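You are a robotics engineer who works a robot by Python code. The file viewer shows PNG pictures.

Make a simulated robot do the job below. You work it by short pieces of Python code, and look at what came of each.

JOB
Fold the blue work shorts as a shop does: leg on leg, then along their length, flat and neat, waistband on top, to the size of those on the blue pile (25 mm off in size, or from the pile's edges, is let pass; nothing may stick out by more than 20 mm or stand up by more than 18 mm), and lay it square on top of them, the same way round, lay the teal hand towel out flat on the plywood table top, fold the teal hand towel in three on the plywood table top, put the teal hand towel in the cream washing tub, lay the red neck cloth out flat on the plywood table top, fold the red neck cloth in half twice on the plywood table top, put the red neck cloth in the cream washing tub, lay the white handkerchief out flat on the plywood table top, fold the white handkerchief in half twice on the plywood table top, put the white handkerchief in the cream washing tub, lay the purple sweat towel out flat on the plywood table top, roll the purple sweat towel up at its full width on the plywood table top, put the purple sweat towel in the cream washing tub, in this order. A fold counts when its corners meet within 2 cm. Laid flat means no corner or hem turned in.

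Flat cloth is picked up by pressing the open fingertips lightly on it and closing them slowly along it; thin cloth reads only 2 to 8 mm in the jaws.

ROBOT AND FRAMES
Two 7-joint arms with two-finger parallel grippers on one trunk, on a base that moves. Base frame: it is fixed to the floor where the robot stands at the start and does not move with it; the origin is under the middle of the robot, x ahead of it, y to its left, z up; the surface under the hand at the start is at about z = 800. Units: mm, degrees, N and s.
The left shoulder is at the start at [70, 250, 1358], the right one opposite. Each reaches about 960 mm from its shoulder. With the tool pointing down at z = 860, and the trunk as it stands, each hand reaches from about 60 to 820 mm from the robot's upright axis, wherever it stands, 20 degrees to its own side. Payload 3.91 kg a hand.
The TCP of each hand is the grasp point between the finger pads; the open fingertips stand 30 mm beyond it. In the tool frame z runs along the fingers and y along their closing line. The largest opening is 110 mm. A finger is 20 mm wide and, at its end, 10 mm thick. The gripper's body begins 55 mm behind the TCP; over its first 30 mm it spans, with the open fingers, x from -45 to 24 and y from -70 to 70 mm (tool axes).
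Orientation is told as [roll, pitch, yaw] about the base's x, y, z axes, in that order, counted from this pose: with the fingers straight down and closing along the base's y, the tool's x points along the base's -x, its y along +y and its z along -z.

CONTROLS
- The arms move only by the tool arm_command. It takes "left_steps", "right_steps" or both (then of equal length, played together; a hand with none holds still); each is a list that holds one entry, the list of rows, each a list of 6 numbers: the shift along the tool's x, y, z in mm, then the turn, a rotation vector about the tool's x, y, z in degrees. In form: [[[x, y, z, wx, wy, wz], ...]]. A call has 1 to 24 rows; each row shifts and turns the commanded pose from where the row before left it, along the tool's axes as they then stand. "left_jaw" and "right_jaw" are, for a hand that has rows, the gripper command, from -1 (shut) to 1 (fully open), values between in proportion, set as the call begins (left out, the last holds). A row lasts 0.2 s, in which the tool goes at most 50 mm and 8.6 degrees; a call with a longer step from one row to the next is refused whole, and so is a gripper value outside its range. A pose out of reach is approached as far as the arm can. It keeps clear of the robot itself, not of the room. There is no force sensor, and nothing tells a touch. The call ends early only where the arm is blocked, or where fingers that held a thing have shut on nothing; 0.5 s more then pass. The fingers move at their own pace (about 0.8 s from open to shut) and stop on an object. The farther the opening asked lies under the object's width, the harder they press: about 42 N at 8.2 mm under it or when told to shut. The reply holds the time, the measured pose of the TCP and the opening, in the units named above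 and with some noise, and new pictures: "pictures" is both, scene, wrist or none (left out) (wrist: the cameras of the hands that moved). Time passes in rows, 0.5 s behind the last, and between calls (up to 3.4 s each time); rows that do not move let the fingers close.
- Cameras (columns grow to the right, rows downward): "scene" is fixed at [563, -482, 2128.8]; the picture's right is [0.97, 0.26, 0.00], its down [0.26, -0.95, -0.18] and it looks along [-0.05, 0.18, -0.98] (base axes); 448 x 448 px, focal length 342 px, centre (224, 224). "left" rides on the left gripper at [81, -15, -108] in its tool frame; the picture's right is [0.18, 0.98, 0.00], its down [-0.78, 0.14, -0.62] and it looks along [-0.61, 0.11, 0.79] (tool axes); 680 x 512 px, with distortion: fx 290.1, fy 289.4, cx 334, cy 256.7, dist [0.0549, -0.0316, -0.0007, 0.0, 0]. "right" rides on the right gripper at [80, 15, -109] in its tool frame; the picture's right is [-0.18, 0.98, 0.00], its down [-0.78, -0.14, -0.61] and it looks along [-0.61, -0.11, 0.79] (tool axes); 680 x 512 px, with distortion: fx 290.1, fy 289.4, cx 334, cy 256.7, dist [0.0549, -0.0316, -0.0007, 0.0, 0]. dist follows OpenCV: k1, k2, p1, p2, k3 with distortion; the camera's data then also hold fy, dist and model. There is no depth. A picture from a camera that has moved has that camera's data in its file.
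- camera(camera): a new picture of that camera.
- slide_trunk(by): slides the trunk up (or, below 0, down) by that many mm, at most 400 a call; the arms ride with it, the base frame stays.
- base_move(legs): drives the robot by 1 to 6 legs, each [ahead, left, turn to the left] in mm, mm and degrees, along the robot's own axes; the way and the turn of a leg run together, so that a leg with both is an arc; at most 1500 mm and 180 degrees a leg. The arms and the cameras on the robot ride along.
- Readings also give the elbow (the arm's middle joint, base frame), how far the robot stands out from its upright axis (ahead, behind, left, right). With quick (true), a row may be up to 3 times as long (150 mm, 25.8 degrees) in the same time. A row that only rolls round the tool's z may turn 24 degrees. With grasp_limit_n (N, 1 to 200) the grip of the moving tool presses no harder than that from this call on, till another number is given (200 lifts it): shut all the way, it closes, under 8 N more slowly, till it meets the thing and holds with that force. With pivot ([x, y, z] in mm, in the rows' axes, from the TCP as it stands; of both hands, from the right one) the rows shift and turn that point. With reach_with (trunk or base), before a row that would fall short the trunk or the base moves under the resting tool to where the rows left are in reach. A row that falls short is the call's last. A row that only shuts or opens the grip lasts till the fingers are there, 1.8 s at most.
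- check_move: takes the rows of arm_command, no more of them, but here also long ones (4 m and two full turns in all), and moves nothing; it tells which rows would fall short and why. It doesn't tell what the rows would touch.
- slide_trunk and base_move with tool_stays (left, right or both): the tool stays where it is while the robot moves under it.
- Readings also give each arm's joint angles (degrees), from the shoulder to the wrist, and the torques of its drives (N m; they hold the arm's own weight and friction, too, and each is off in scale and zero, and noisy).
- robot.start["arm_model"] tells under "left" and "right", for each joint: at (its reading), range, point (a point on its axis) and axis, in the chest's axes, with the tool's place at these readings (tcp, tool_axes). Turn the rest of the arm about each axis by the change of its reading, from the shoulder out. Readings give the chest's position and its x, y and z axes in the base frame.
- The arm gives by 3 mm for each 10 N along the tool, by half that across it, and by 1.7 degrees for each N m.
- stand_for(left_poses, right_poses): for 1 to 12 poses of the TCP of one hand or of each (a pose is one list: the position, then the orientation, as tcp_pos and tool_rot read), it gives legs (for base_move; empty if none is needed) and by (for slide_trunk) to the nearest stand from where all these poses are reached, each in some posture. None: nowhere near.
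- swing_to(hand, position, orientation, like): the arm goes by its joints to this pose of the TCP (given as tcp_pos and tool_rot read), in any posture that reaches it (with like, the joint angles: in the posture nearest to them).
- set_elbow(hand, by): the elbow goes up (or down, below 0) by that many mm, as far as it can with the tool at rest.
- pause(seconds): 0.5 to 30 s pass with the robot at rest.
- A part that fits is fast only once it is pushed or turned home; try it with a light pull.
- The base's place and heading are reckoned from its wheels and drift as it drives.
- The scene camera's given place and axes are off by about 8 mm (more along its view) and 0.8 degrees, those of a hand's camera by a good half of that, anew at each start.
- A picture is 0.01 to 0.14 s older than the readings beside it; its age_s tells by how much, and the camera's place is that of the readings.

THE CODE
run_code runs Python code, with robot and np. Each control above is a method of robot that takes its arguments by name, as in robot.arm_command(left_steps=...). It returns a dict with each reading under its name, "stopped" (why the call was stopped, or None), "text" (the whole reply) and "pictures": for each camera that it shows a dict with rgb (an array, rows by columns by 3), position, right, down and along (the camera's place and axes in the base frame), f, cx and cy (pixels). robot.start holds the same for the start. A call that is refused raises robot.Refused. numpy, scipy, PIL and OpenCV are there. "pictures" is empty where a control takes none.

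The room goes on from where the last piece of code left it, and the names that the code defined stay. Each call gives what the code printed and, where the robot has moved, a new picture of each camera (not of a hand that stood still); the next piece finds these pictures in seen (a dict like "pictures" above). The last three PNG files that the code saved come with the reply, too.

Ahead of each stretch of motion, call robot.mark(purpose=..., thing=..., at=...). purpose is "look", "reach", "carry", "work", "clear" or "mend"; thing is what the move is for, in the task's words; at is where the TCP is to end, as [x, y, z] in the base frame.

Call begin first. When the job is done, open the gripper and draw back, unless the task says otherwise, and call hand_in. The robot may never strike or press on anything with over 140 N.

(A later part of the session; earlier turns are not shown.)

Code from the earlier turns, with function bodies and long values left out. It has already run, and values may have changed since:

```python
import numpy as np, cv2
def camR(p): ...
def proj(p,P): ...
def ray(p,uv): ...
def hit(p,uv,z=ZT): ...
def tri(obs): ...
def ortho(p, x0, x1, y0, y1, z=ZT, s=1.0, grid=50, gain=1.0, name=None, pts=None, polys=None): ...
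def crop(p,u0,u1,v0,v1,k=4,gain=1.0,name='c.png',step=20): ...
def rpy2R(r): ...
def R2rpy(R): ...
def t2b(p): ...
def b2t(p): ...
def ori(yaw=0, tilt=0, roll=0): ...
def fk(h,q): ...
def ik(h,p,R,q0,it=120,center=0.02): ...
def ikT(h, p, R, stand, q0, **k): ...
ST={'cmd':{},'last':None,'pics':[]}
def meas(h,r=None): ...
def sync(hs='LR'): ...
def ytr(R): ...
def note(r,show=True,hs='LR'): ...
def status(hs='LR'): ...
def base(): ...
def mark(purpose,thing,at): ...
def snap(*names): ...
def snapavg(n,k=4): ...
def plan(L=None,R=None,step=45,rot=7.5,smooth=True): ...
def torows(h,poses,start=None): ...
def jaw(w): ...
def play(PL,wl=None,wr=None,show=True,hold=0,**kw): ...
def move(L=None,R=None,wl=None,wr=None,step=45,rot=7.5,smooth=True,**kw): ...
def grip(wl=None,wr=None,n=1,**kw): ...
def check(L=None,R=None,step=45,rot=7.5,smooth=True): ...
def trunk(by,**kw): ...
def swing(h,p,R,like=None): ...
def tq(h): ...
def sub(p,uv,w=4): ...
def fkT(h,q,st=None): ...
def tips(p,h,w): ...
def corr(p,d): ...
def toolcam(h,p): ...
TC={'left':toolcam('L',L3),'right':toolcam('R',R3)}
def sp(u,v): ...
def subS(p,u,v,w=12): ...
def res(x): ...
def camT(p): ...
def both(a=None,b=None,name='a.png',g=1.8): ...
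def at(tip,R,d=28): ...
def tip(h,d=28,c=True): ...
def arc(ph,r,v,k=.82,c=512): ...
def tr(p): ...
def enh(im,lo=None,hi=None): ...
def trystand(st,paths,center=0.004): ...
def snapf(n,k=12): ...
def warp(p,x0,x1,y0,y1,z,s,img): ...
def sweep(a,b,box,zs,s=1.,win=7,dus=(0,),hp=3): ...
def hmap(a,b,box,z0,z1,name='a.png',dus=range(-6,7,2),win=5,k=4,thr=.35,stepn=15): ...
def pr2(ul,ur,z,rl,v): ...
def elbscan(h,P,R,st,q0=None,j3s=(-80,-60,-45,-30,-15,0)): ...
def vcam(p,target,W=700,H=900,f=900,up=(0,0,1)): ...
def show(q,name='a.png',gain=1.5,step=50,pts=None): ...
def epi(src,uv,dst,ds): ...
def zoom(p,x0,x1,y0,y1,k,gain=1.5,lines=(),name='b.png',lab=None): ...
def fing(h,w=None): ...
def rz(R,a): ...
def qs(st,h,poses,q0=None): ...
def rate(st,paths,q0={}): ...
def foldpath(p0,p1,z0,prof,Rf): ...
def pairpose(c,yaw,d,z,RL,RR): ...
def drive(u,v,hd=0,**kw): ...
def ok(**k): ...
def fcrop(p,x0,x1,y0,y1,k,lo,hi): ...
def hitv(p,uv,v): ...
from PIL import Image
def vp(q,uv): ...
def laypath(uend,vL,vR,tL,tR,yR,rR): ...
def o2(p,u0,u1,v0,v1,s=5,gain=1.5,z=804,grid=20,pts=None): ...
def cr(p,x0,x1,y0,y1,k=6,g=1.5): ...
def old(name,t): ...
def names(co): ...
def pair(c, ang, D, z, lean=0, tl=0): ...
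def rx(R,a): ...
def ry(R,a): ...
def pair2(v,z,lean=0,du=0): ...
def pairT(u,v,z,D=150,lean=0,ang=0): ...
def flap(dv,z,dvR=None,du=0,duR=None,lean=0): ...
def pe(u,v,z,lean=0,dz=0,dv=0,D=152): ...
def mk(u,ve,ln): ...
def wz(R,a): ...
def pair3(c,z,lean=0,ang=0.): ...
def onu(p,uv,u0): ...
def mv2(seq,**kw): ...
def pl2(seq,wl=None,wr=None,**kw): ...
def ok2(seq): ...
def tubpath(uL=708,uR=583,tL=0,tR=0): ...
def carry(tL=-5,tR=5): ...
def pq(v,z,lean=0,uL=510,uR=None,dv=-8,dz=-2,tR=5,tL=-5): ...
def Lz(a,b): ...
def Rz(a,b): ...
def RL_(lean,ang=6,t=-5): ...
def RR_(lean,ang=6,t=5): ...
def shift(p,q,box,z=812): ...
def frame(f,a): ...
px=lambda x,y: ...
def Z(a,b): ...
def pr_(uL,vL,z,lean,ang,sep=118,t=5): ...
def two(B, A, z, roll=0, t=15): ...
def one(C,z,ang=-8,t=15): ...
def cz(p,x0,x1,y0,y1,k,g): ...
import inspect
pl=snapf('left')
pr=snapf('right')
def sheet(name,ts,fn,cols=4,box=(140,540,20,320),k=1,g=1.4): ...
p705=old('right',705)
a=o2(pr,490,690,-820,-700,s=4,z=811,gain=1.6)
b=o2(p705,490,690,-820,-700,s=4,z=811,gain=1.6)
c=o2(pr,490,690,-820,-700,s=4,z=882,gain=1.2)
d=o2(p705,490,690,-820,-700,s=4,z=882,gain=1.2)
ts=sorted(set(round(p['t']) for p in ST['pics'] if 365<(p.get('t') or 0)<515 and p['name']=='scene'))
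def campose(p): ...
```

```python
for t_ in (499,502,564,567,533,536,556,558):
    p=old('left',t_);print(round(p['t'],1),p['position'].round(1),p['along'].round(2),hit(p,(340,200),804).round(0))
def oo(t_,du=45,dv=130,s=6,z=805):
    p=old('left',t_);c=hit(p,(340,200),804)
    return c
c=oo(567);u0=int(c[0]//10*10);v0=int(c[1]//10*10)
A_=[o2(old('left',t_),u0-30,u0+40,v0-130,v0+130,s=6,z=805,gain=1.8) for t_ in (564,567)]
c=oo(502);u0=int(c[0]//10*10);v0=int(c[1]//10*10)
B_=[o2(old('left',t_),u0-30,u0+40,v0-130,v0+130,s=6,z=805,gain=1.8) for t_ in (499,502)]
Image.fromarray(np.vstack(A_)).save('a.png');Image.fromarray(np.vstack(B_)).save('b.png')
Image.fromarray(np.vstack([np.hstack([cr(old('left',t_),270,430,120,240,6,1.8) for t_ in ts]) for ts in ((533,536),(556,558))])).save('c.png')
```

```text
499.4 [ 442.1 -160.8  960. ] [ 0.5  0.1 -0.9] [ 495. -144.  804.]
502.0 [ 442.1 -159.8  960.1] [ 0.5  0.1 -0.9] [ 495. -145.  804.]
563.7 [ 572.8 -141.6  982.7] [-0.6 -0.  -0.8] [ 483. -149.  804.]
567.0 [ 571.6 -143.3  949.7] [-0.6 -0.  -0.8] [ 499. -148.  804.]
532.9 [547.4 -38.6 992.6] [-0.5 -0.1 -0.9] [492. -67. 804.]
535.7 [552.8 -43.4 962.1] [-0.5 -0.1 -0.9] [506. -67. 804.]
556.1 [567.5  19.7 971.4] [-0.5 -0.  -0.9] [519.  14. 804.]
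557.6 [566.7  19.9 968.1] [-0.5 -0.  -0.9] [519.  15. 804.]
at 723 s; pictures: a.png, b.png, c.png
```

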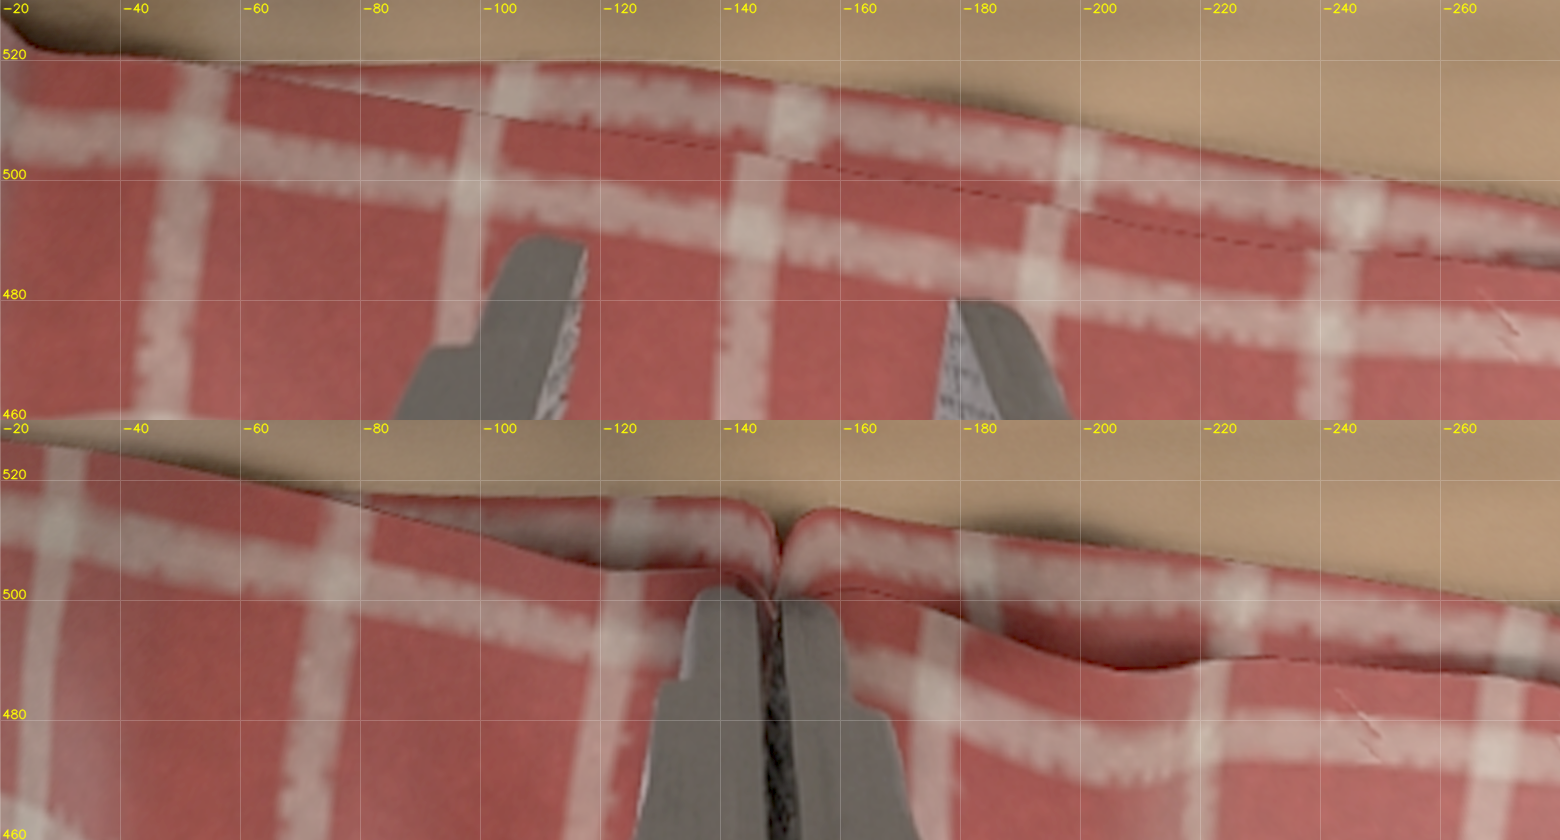

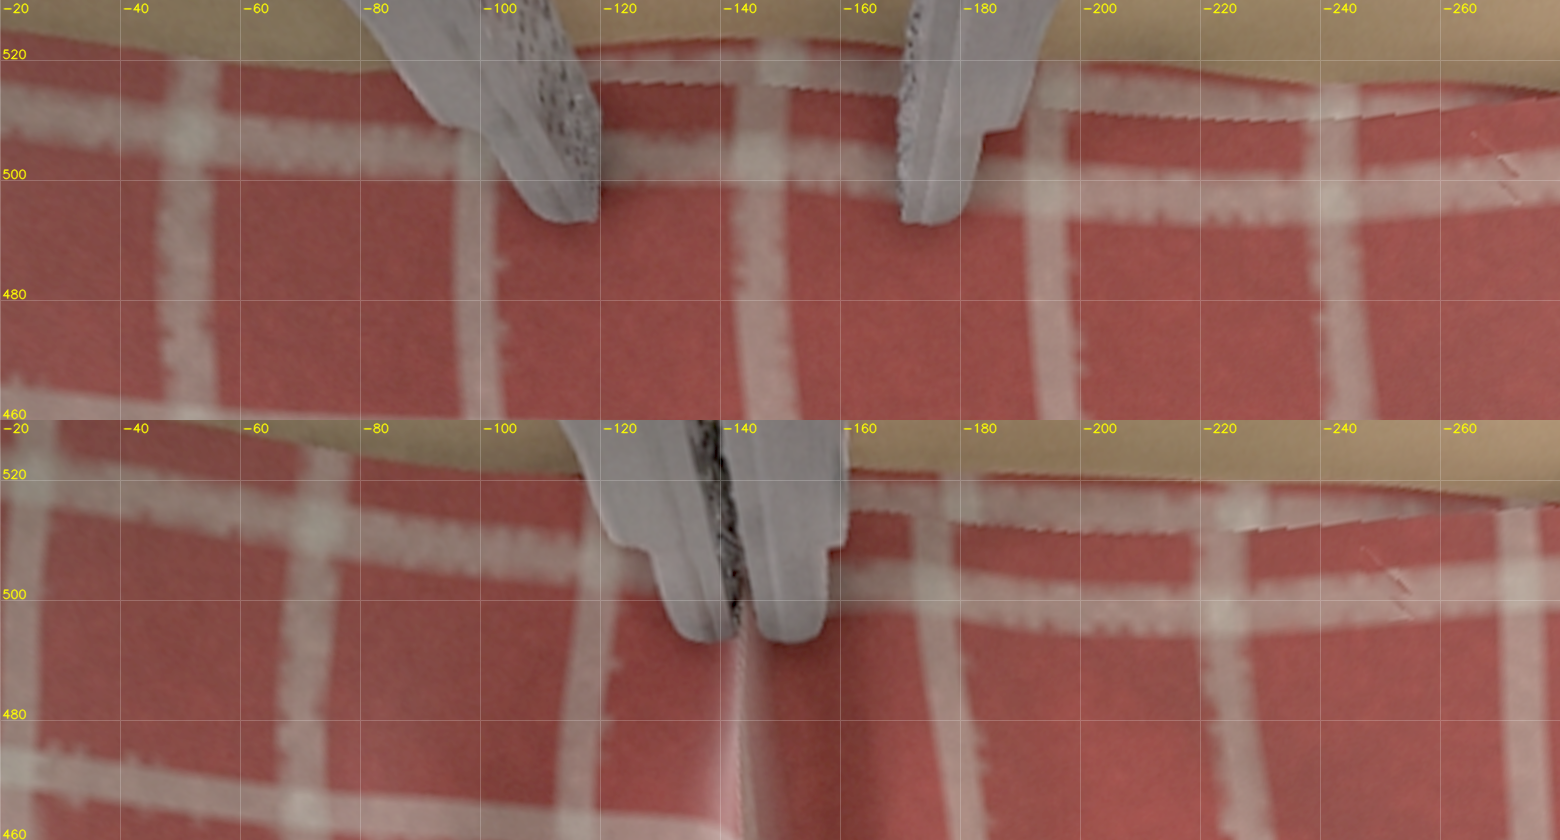

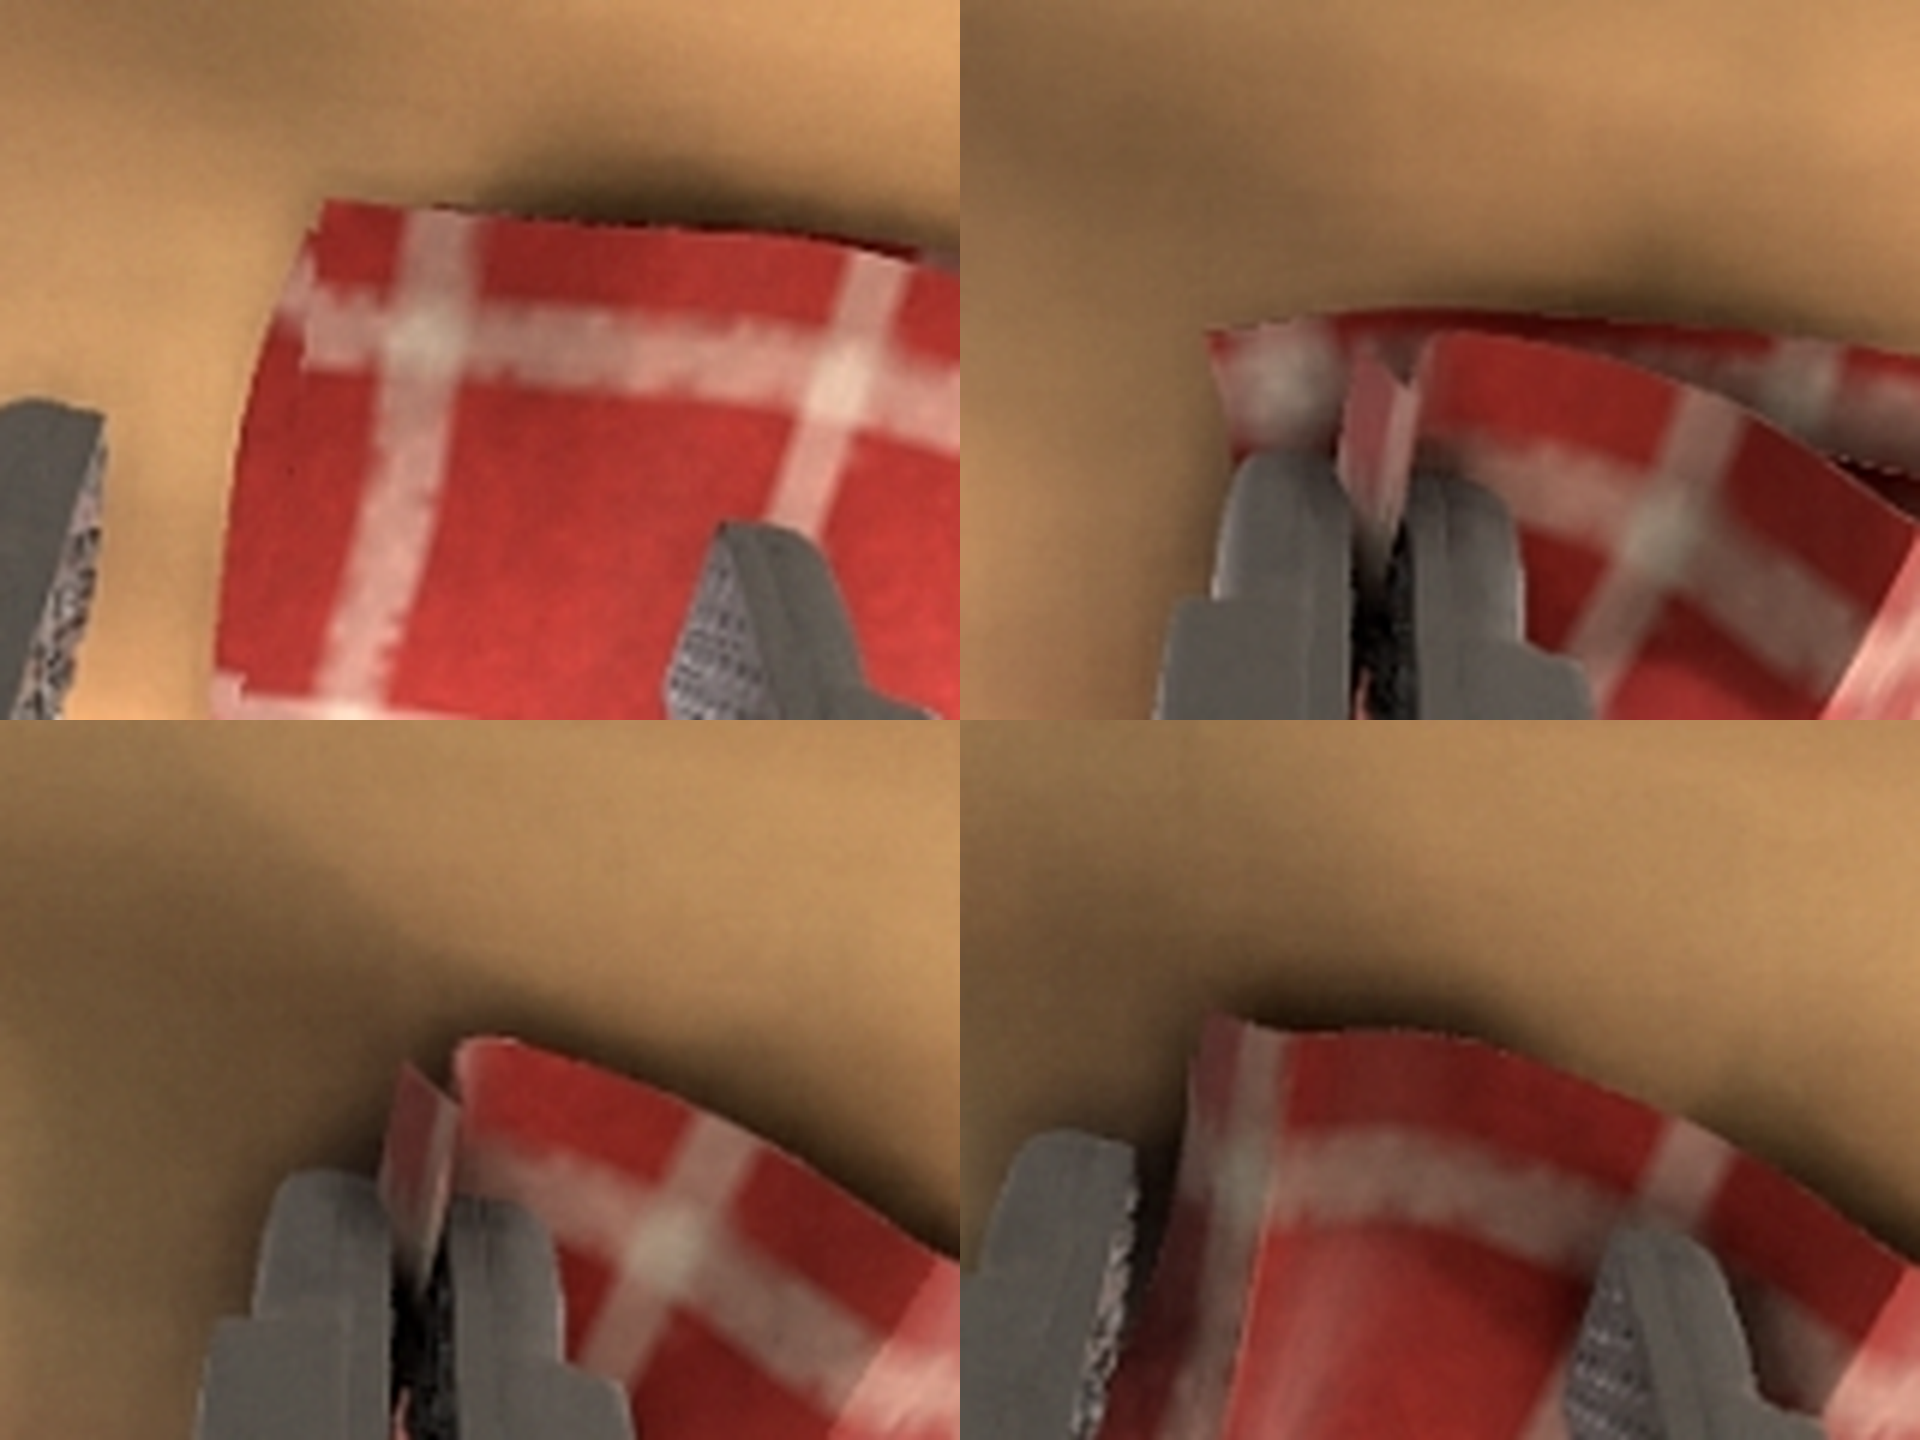

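```python
sheet('left',[536,539,541,549,556,558,561,564,570],'a.png',cols=3,box=(0,680,0,400),k=0.95)
sheet('right',[536,539,541,543,545,549,556,558,561],'b.png',cols=3,box=(0,680,0,400),k=0.95)
ts=sorted(set(round(p['t']) for p in ST['pics'] if 530<(p.get('t') or 0)<585 and p['name']=='scene'));print(ts)
sheet('scene',ts,'c.png',cols=4,box=(150,330,130,320),k=2.5,g=1.4)
for t_ in [536,539,541,543,545,549,556,558,561]:
    for n in('left','right'):
        p=old(n,t_);print(n,round(p['t']),p['position'].round(0),p['along'].round(2),end=' | ')
    print()
```

```text
[531, 536, 539, 541, 549, 556, 561, 564, 576, 582]
left 536 [553. -43. 962.] [-0.5 -0.1 -0.9] | right 536 [230. -66. 922.] [ 0.8 -0.1 -0.6] | 
left 539 [ 553. -138. 1093.] [-0.5 -0.1 -0.9] | right 539 [ 230. -162. 1052.] [ 0.8 -0.1 -0.6] | 
left 541 [441. -57. 992.] [-0.5 -0.1 -0.9] | right 541 [118. -73. 926.] [ 0.8 -0.1 -0.6] | 
left 541 [441. -57. 992.] [-0.5 -0.1 -0.9] | right 543 [118. -73. 933.] [ 0.8 -0.1 -0.6] | 
left 541 [441. -57. 992.] [-0.5 -0.1 -0.9] | right 545 [123. -78. 963.] [ 0.8 -0.1 -0.6] | 
left 549 [ 572. -321. 1369.] [-0.5 -0.1 -0.9] | right 549 [ 245. -332. 1337.] [ 0.8 -0.1 -0.6] | 
left 556 [568.  20. 971.] [-0.5 -0.  -0.9] | right 556 [241.  22. 934.] [ 0.8 -0.1 -0.6] | 
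left 558 [567.  20. 968.] [-0.5 -0.  -0.9] | right 558 [242.  21. 931.] [ 0.8 -0.1 -0.6] | 
left 561 [ 566. -151. 1005.] [-0.4 -0.1 -0.9] | right 561 [ 368. -358.  991.] [ 0.5  0.3 -0.8] |
at 723 s; pictures: a.png, b.png, c.png
```

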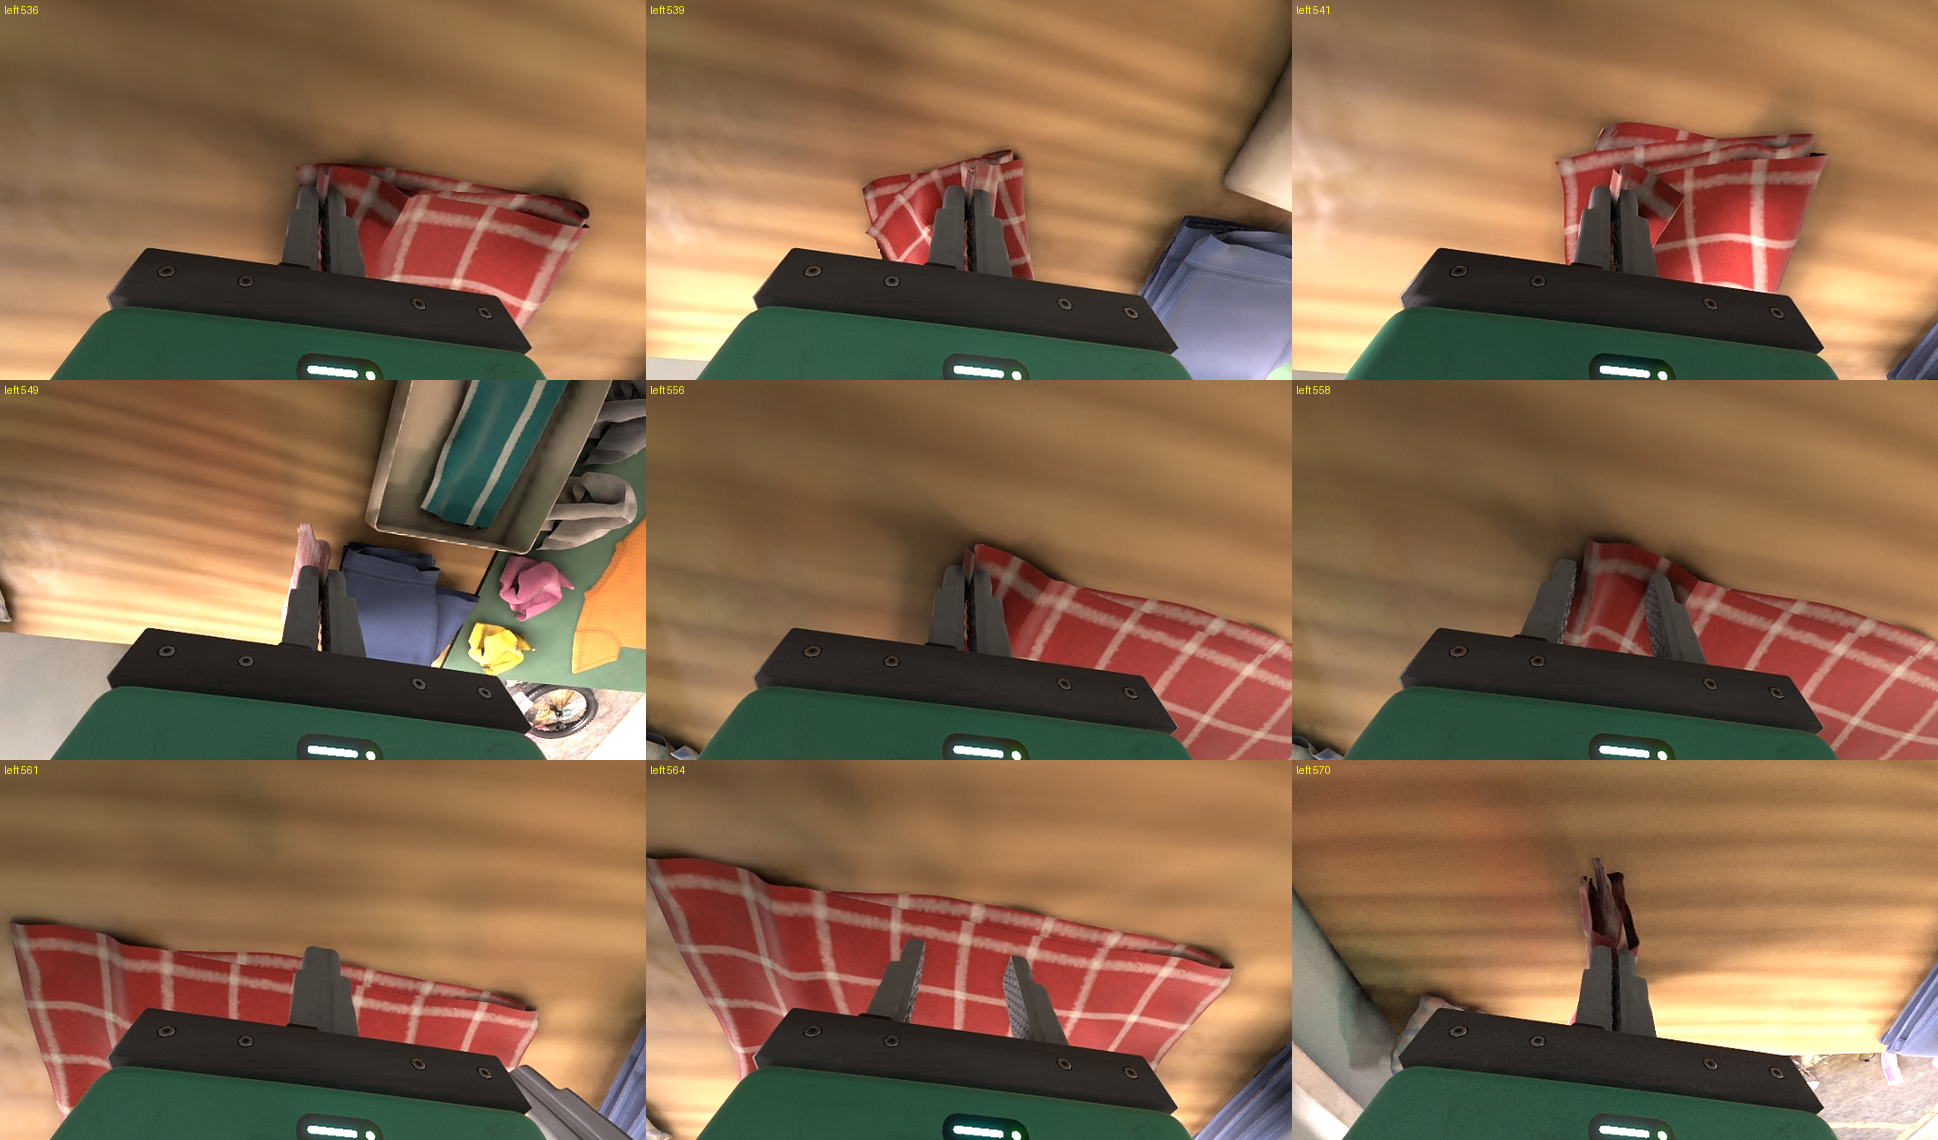

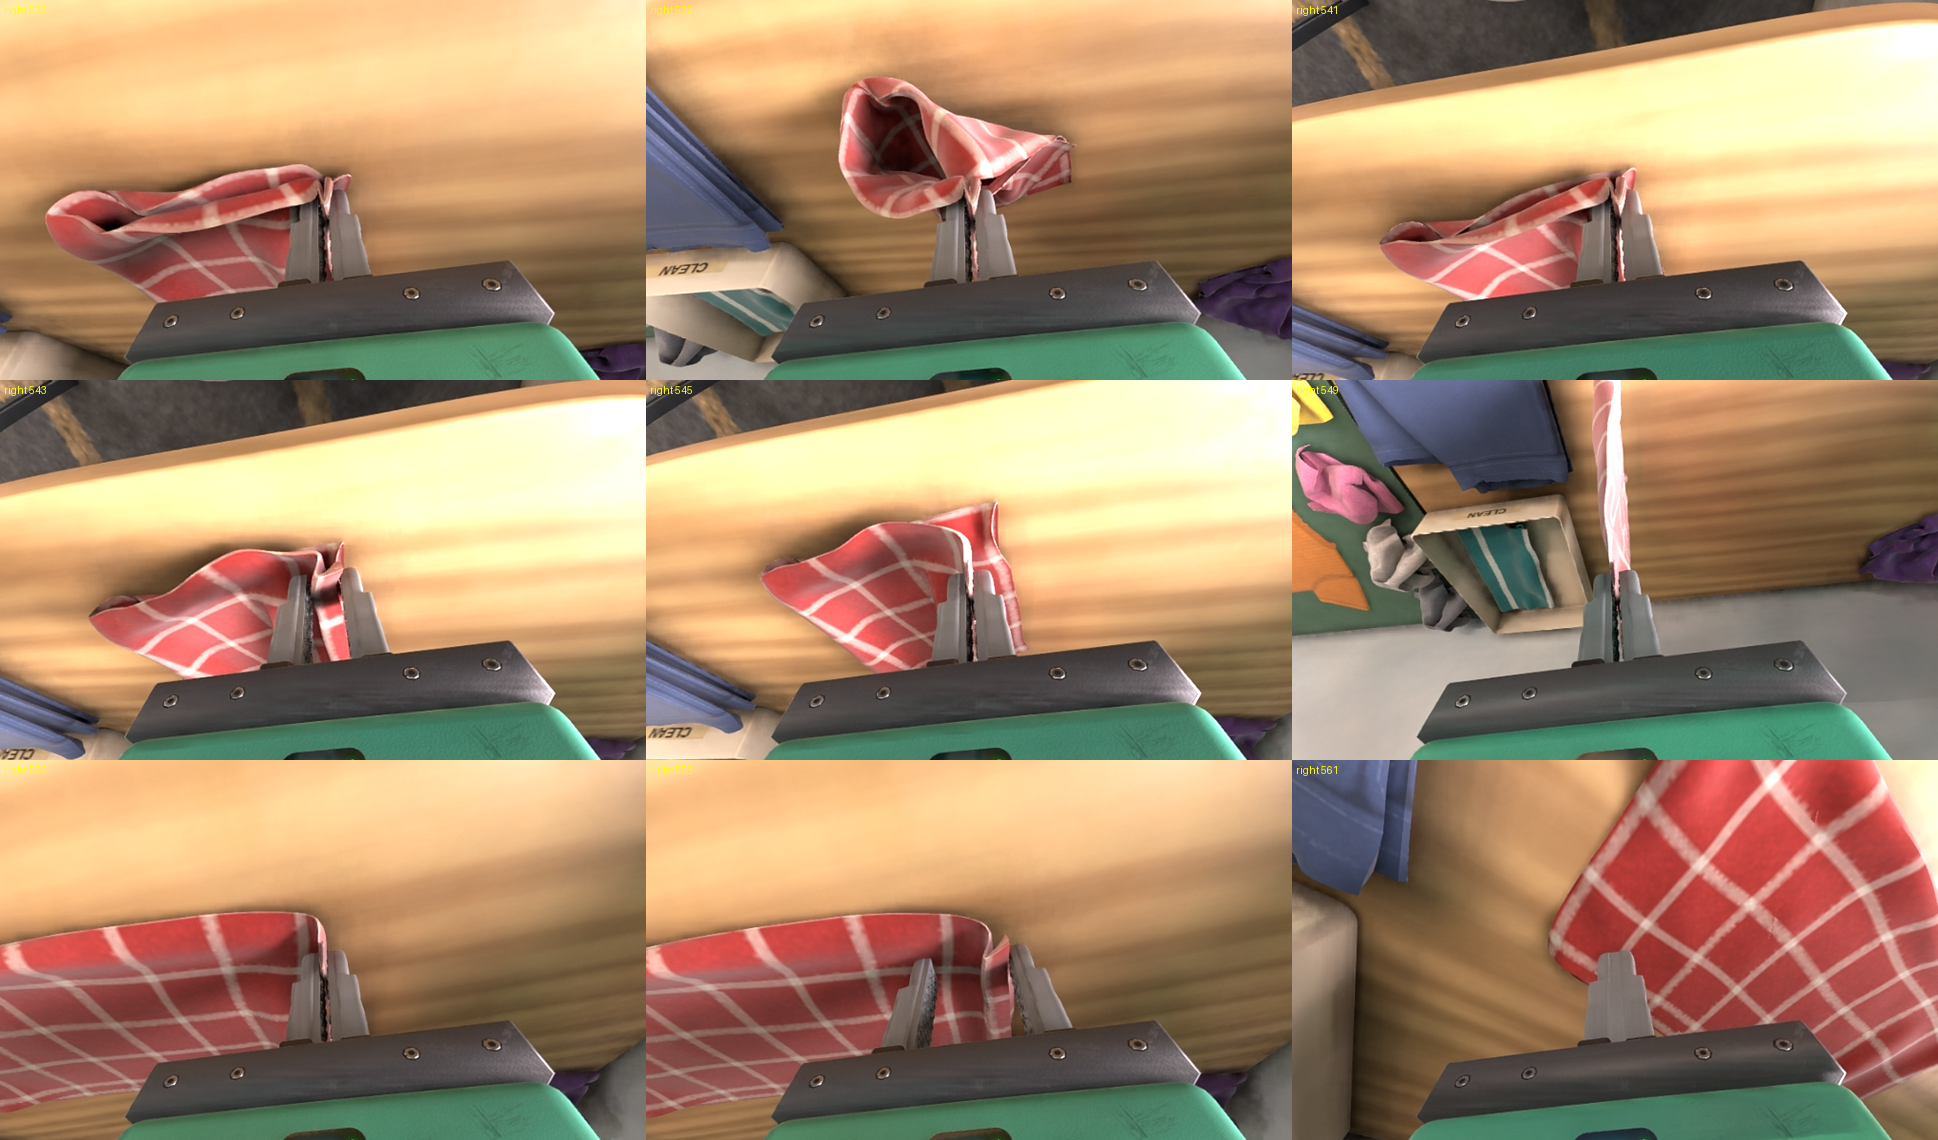

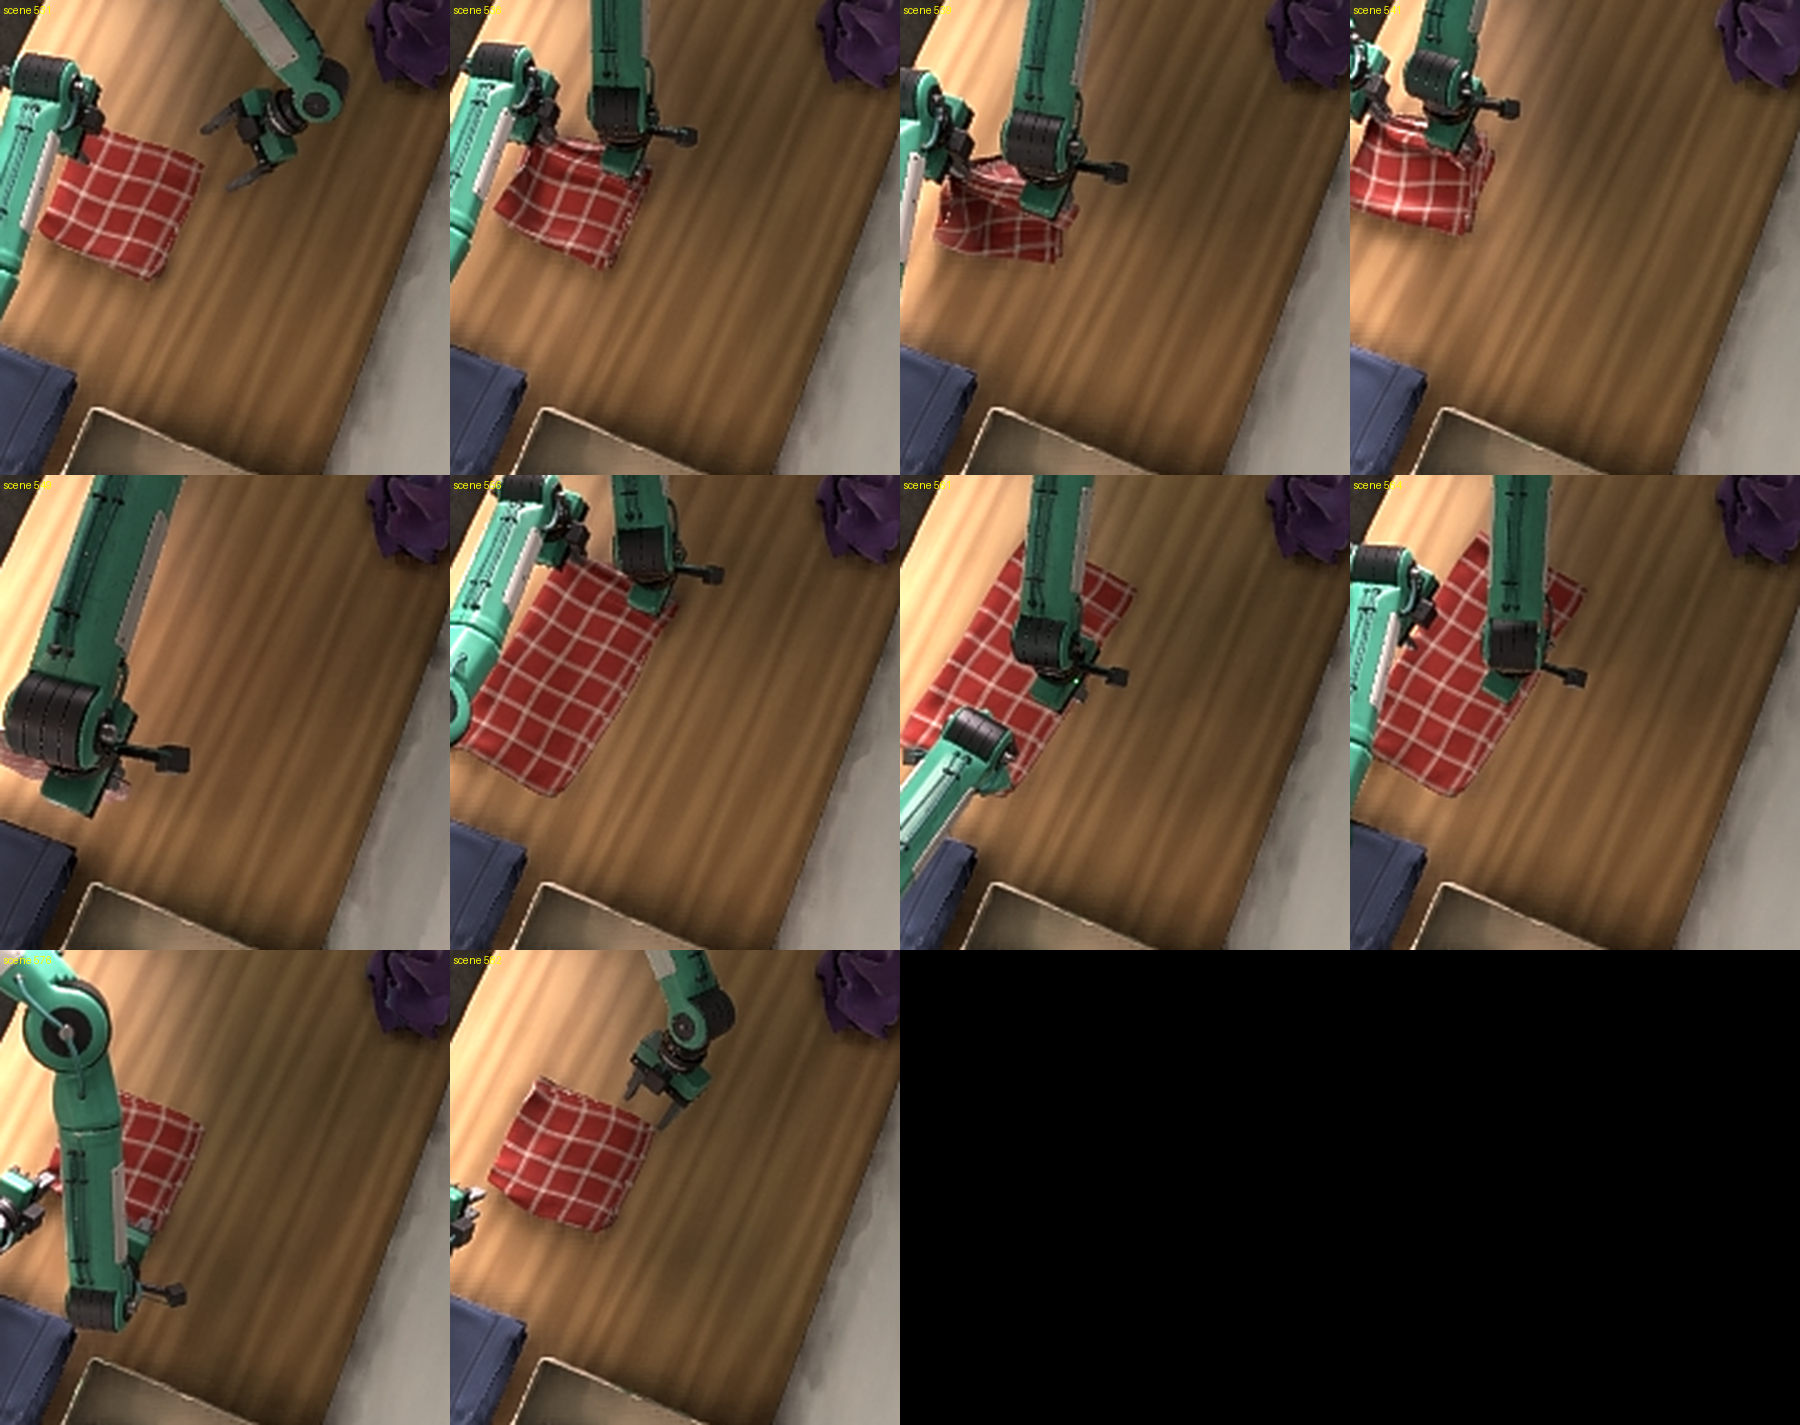

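```python
for t_ in (705,706,708,709,711,715,717,719,721,722,723):
    p=old('left',t_);print(round(p['t'],1),p['position'].round(0),p['along'].round(2))
a=o2(pl,700,830,-740,-580,s=5,z=826,gain=2);b=o2(old('left',722),700,830,-740,-580,s=5,z=826,gain=2)
Image.fromarray(np.hstack([a,b])).save('a.png')
a=o2(pr,520,650,-690,-530,s=5,z=826,gain=1.6);b=o2(p705,520,650,-690,-530,s=5,z=826,gain=1.6)
Image.fromarray(np.hstack([a,b])).save('b.png')
```

```text
704.8 [ 803. -645. 1077.] [-0.5 -0.1 -0.8]
706.5 [ 810. -681. 1023.] [-0.4 -0.1 -0.9]
707.6 [ 812. -680.  988.] [-0.4 -0.1 -0.9]
709.1 [ 808. -673.  988.] [-0.4 -0.1 -0.9]
711.4 [ 795. -645. 1081.] [-0.5 -0.1 -0.9]
715.1 [ 804. -627. 1008.] [-0.4 -0.  -0.9]
717.0 [ 789. -622.  988.] [-0.4 -0.  -0.9]
718.7 [ 801. -676. 1019.] [-0.4 -0.  -0.9]
720.7 [ 813. -714.  987.] [-0.4 -0.  -0.9]
722.0 [ 800. -674. 1020.] [-0.4 -0.  -0.9]
723.3 [ 760. -747. 1042.] [-0.6 -0.  -0.8]
at 723 s; pictures: a.png, b.png
```

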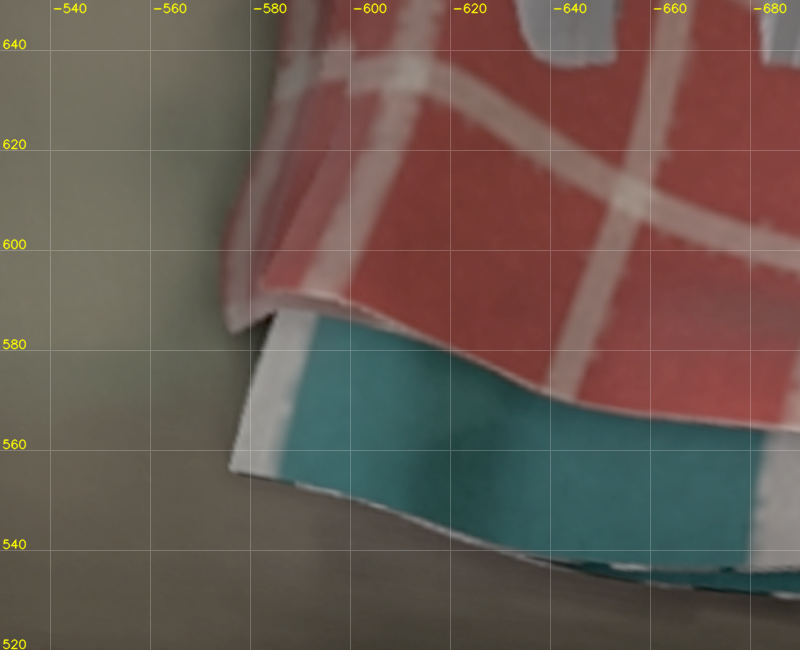

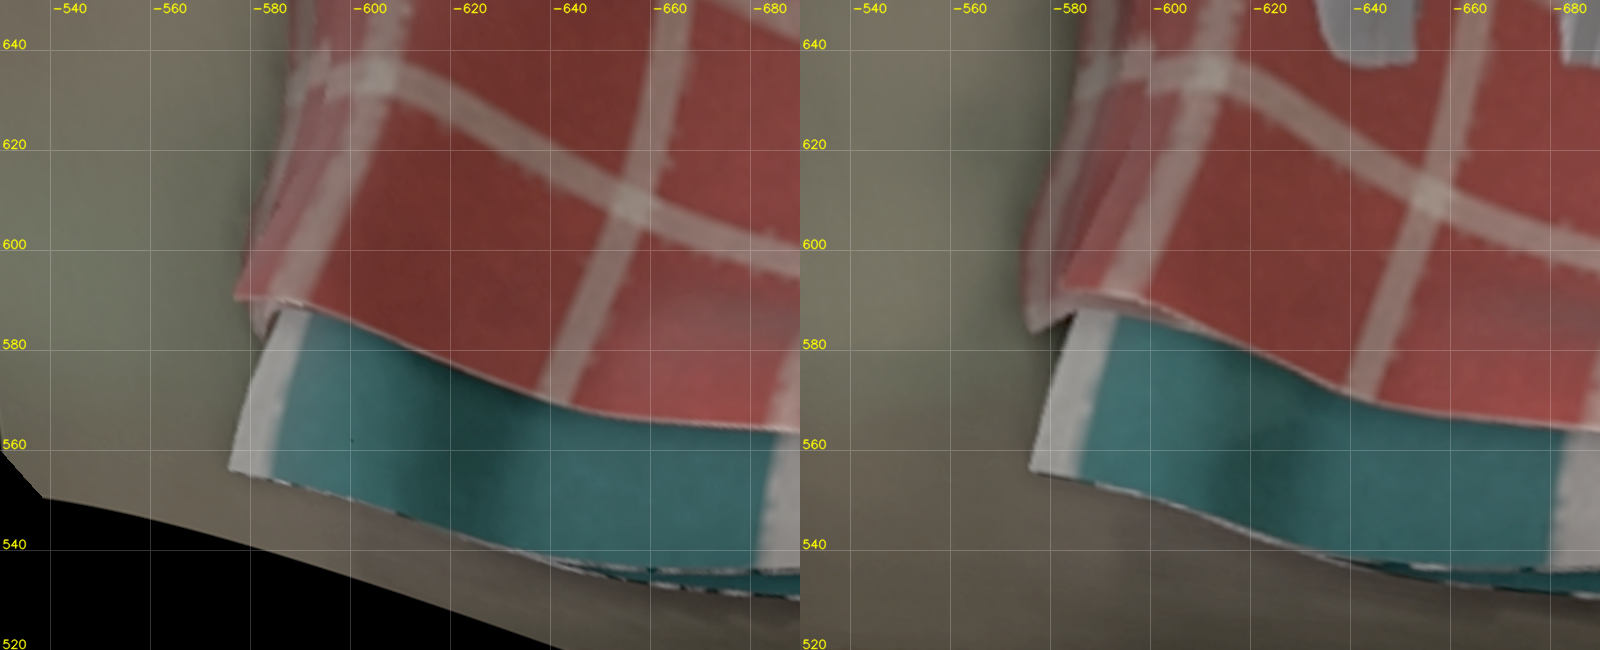

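```python
a=o2(pl,710,820,-720,-590,s=7,z=826,gain=2.2);b=o2(old('left',722),710,820,-720,-590,s=7,z=826,gain=2.2)
Image.fromarray(np.hstack([a,b])).save('b.png')
Image.fromarray(np.hstack([cr(old('left',t_),170,400,60,260,3,2.2) for t_ in (717,719,722)])).save('c.png')
```

```text
at 723 s; pictures: a.png, b.png
```

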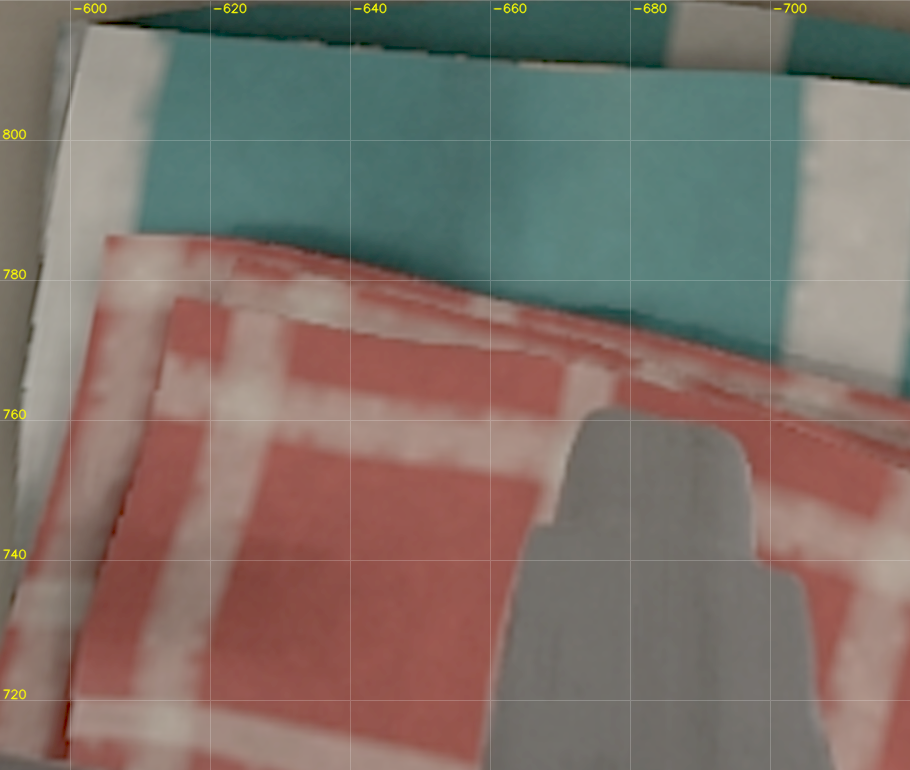

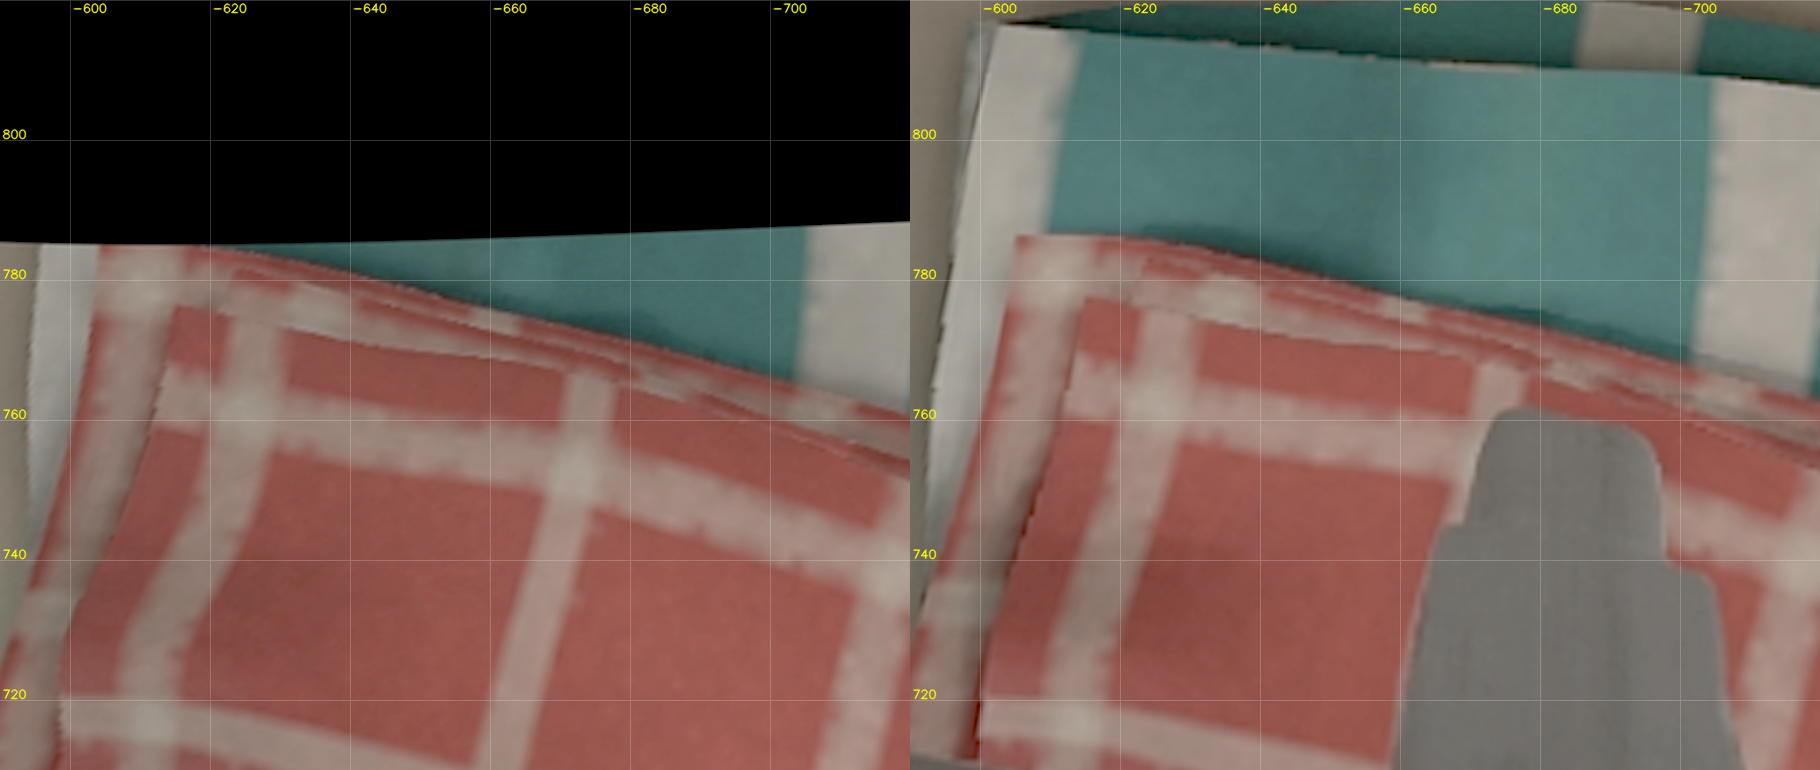

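```python
b_=base();print(b_)
for tl_ in (0,5,8,10):
    print(tl_,ok(L=[at((766.4,-650,860),RL_(0,-14,-tl_)),at((766.4,-650,820),RL_(0,-14,-tl_)),at((762,-668,820),RL_(0,-14,-tl_))]), ok(R=[at((591,-622,860),RR_(0,-20,tl_)),at((591,-622,820),RR_(0,-20,tl_))]))
for st in [(-29,-466,-27.7,1249),(-29,-466,-27.7,1170),(-29,-490,-31,1249),(-29,-490,-31,1200)]:
    rate(st,{'L':[at((766.4,-650,860),RL_(0,-14,-4)),at((766.4,-650,820),RL_(0,-14,-4)),at((762,-668,820),RL_(0,-14,-4))],'R':[at((591,-622,860),RR_(0,-20,4)),at((591,-622,820),RR_(0,-20,4))]})
```

```text
[ -29.3 -465.6  -27.7 1251. ]
5 rows: every row is in reach
4 rows: right hand would fall short: row 1, 2, 3 (row 1: the arm would meet the other arm; short by 17.0 mm and 1.0 degrees; another posture of the arm reaches the last pose; with reach_with the robot looks for a place from which the rows are in reach)
0 True False
5 rows: every row is in reach
4 rows: right hand would fall short: row 1, 2, 3 (row 1: the arm would meet the other arm; short by 10.0 mm and 1.0 degrees; another posture of the arm reaches the last pose; with reach_with the robot looks for a place from which the rows are in reach)
5 True False
5 rows: every row is in reach
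4 rows: right hand would fall short: row 1, 2, 3 (row 1: the arm would meet the other arm; short by 5.0 mm and 0.0 degrees; another posture of the arm reaches the last pose; with reach_with the robot looks for a place from which the rows are in reach)
8 True False
5 rows: every row is in reach
4 rows: right hand would fall short: row 2 (row 2: the arm would meet the other arm; short by 41.0 mm and 3.0 degrees; another posture of the arm reaches the last pose; with reach_with the robot looks for a place from which the rows are in reach)
10 True False
(-29, -466, -27.7, 1249)  | L e0 j2 12..17 j4 36..44 j6 74 j7 -140..-137 elb v-392..-360 u513..530 z1129 | R e0 j2 -8..-7 j4 55..59 j6 77 j7 58..60 elb v-835..-823 u279..285 z1115
(-29, -466, -27.7, 1170)  | L e0 j2 16..20 j4 45..50 j6 80 j7 -136..-135 elb v-368..-345 u531..540 z1093 | R e0 j2 -6..-5 j4 61..64 j6 82 j7 61..62 elb v-849..-843 u288..291 z1089
(-29, -490, -31, 1249)  | L e0 j2 23..27 j4 48..54 j6 73 j7 -136..-134 elb v-374..-348 u537..549 z1132 | R e0 j2 -15..-14 j4 48..53 j6 78 j7 56..58 elb v-826..-812 u271..278 z1112
(-29, -490, -31, 1200)  | L e0 j2 25..29 j4 53..58 j6 77 j7 -134..-132 elb v-361..-339 u546..554 z1110 | R e0 j2 -14..-13 j4 53..56 j6 80 j7 58..60 elb v-837..-828 u278..283 z1095
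at 723 s; pictures: scene
```

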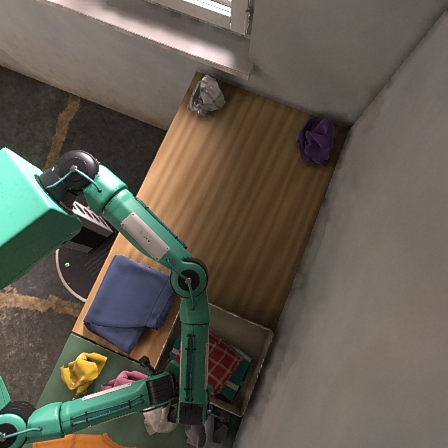

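```python
RLa=RL_(0,-14,0);RRa=RR_(0,-20,6)
Ls_=[at((767,-650,858),RLa)];Rs_=[at((591,-622,858),RRa)]
g=ok(L=Ls_+[at((767,-650,818),RLa),at((762,-668,818),RLa),at((755,-668,900),RLa)],R=Rs_+[at((591,-622,818),RRa),at((585,-639,818),RRa),at((585,-639,900),RRa)])
if g:
    mark('mend','red neck cloth',Ls_[0][0])
    move(L=Ls_,R=Rs_,wl=38,wr=38)
    pl=snapf('left');pr=snapf('right')
    a=o2(pl,720,810,-710,-590,s=7,z=827,gain=2.2);b=o2(pr,550,640,-680,-560,s=7,z=827,gain=1.6)
    Image.fromarray(np.hstack([a,b])).save('b.png')
```

```text
7 rows: every row is in reach
L t 724.6 [ 763.6 -654.   883.7] [164.9  -2.   -0.8] err [-3.4 -4.  -2.3] 2.4 w 38.1 q [  79   16  -97   43   88  -74 -140] elb [ 531. -371. 1171.]
R t 724.6 [ 588.1 -621.3  885.6] [-19.9   5.9   0.1] err [-0.1 -0.3 -0.2] 0.2 w 38.4 q [  78   -6 -101   62   78  -74   64] elb [ 289. -842. 1166.]
at 725 s; pictures: scene, right, left, a.png, b.png
```

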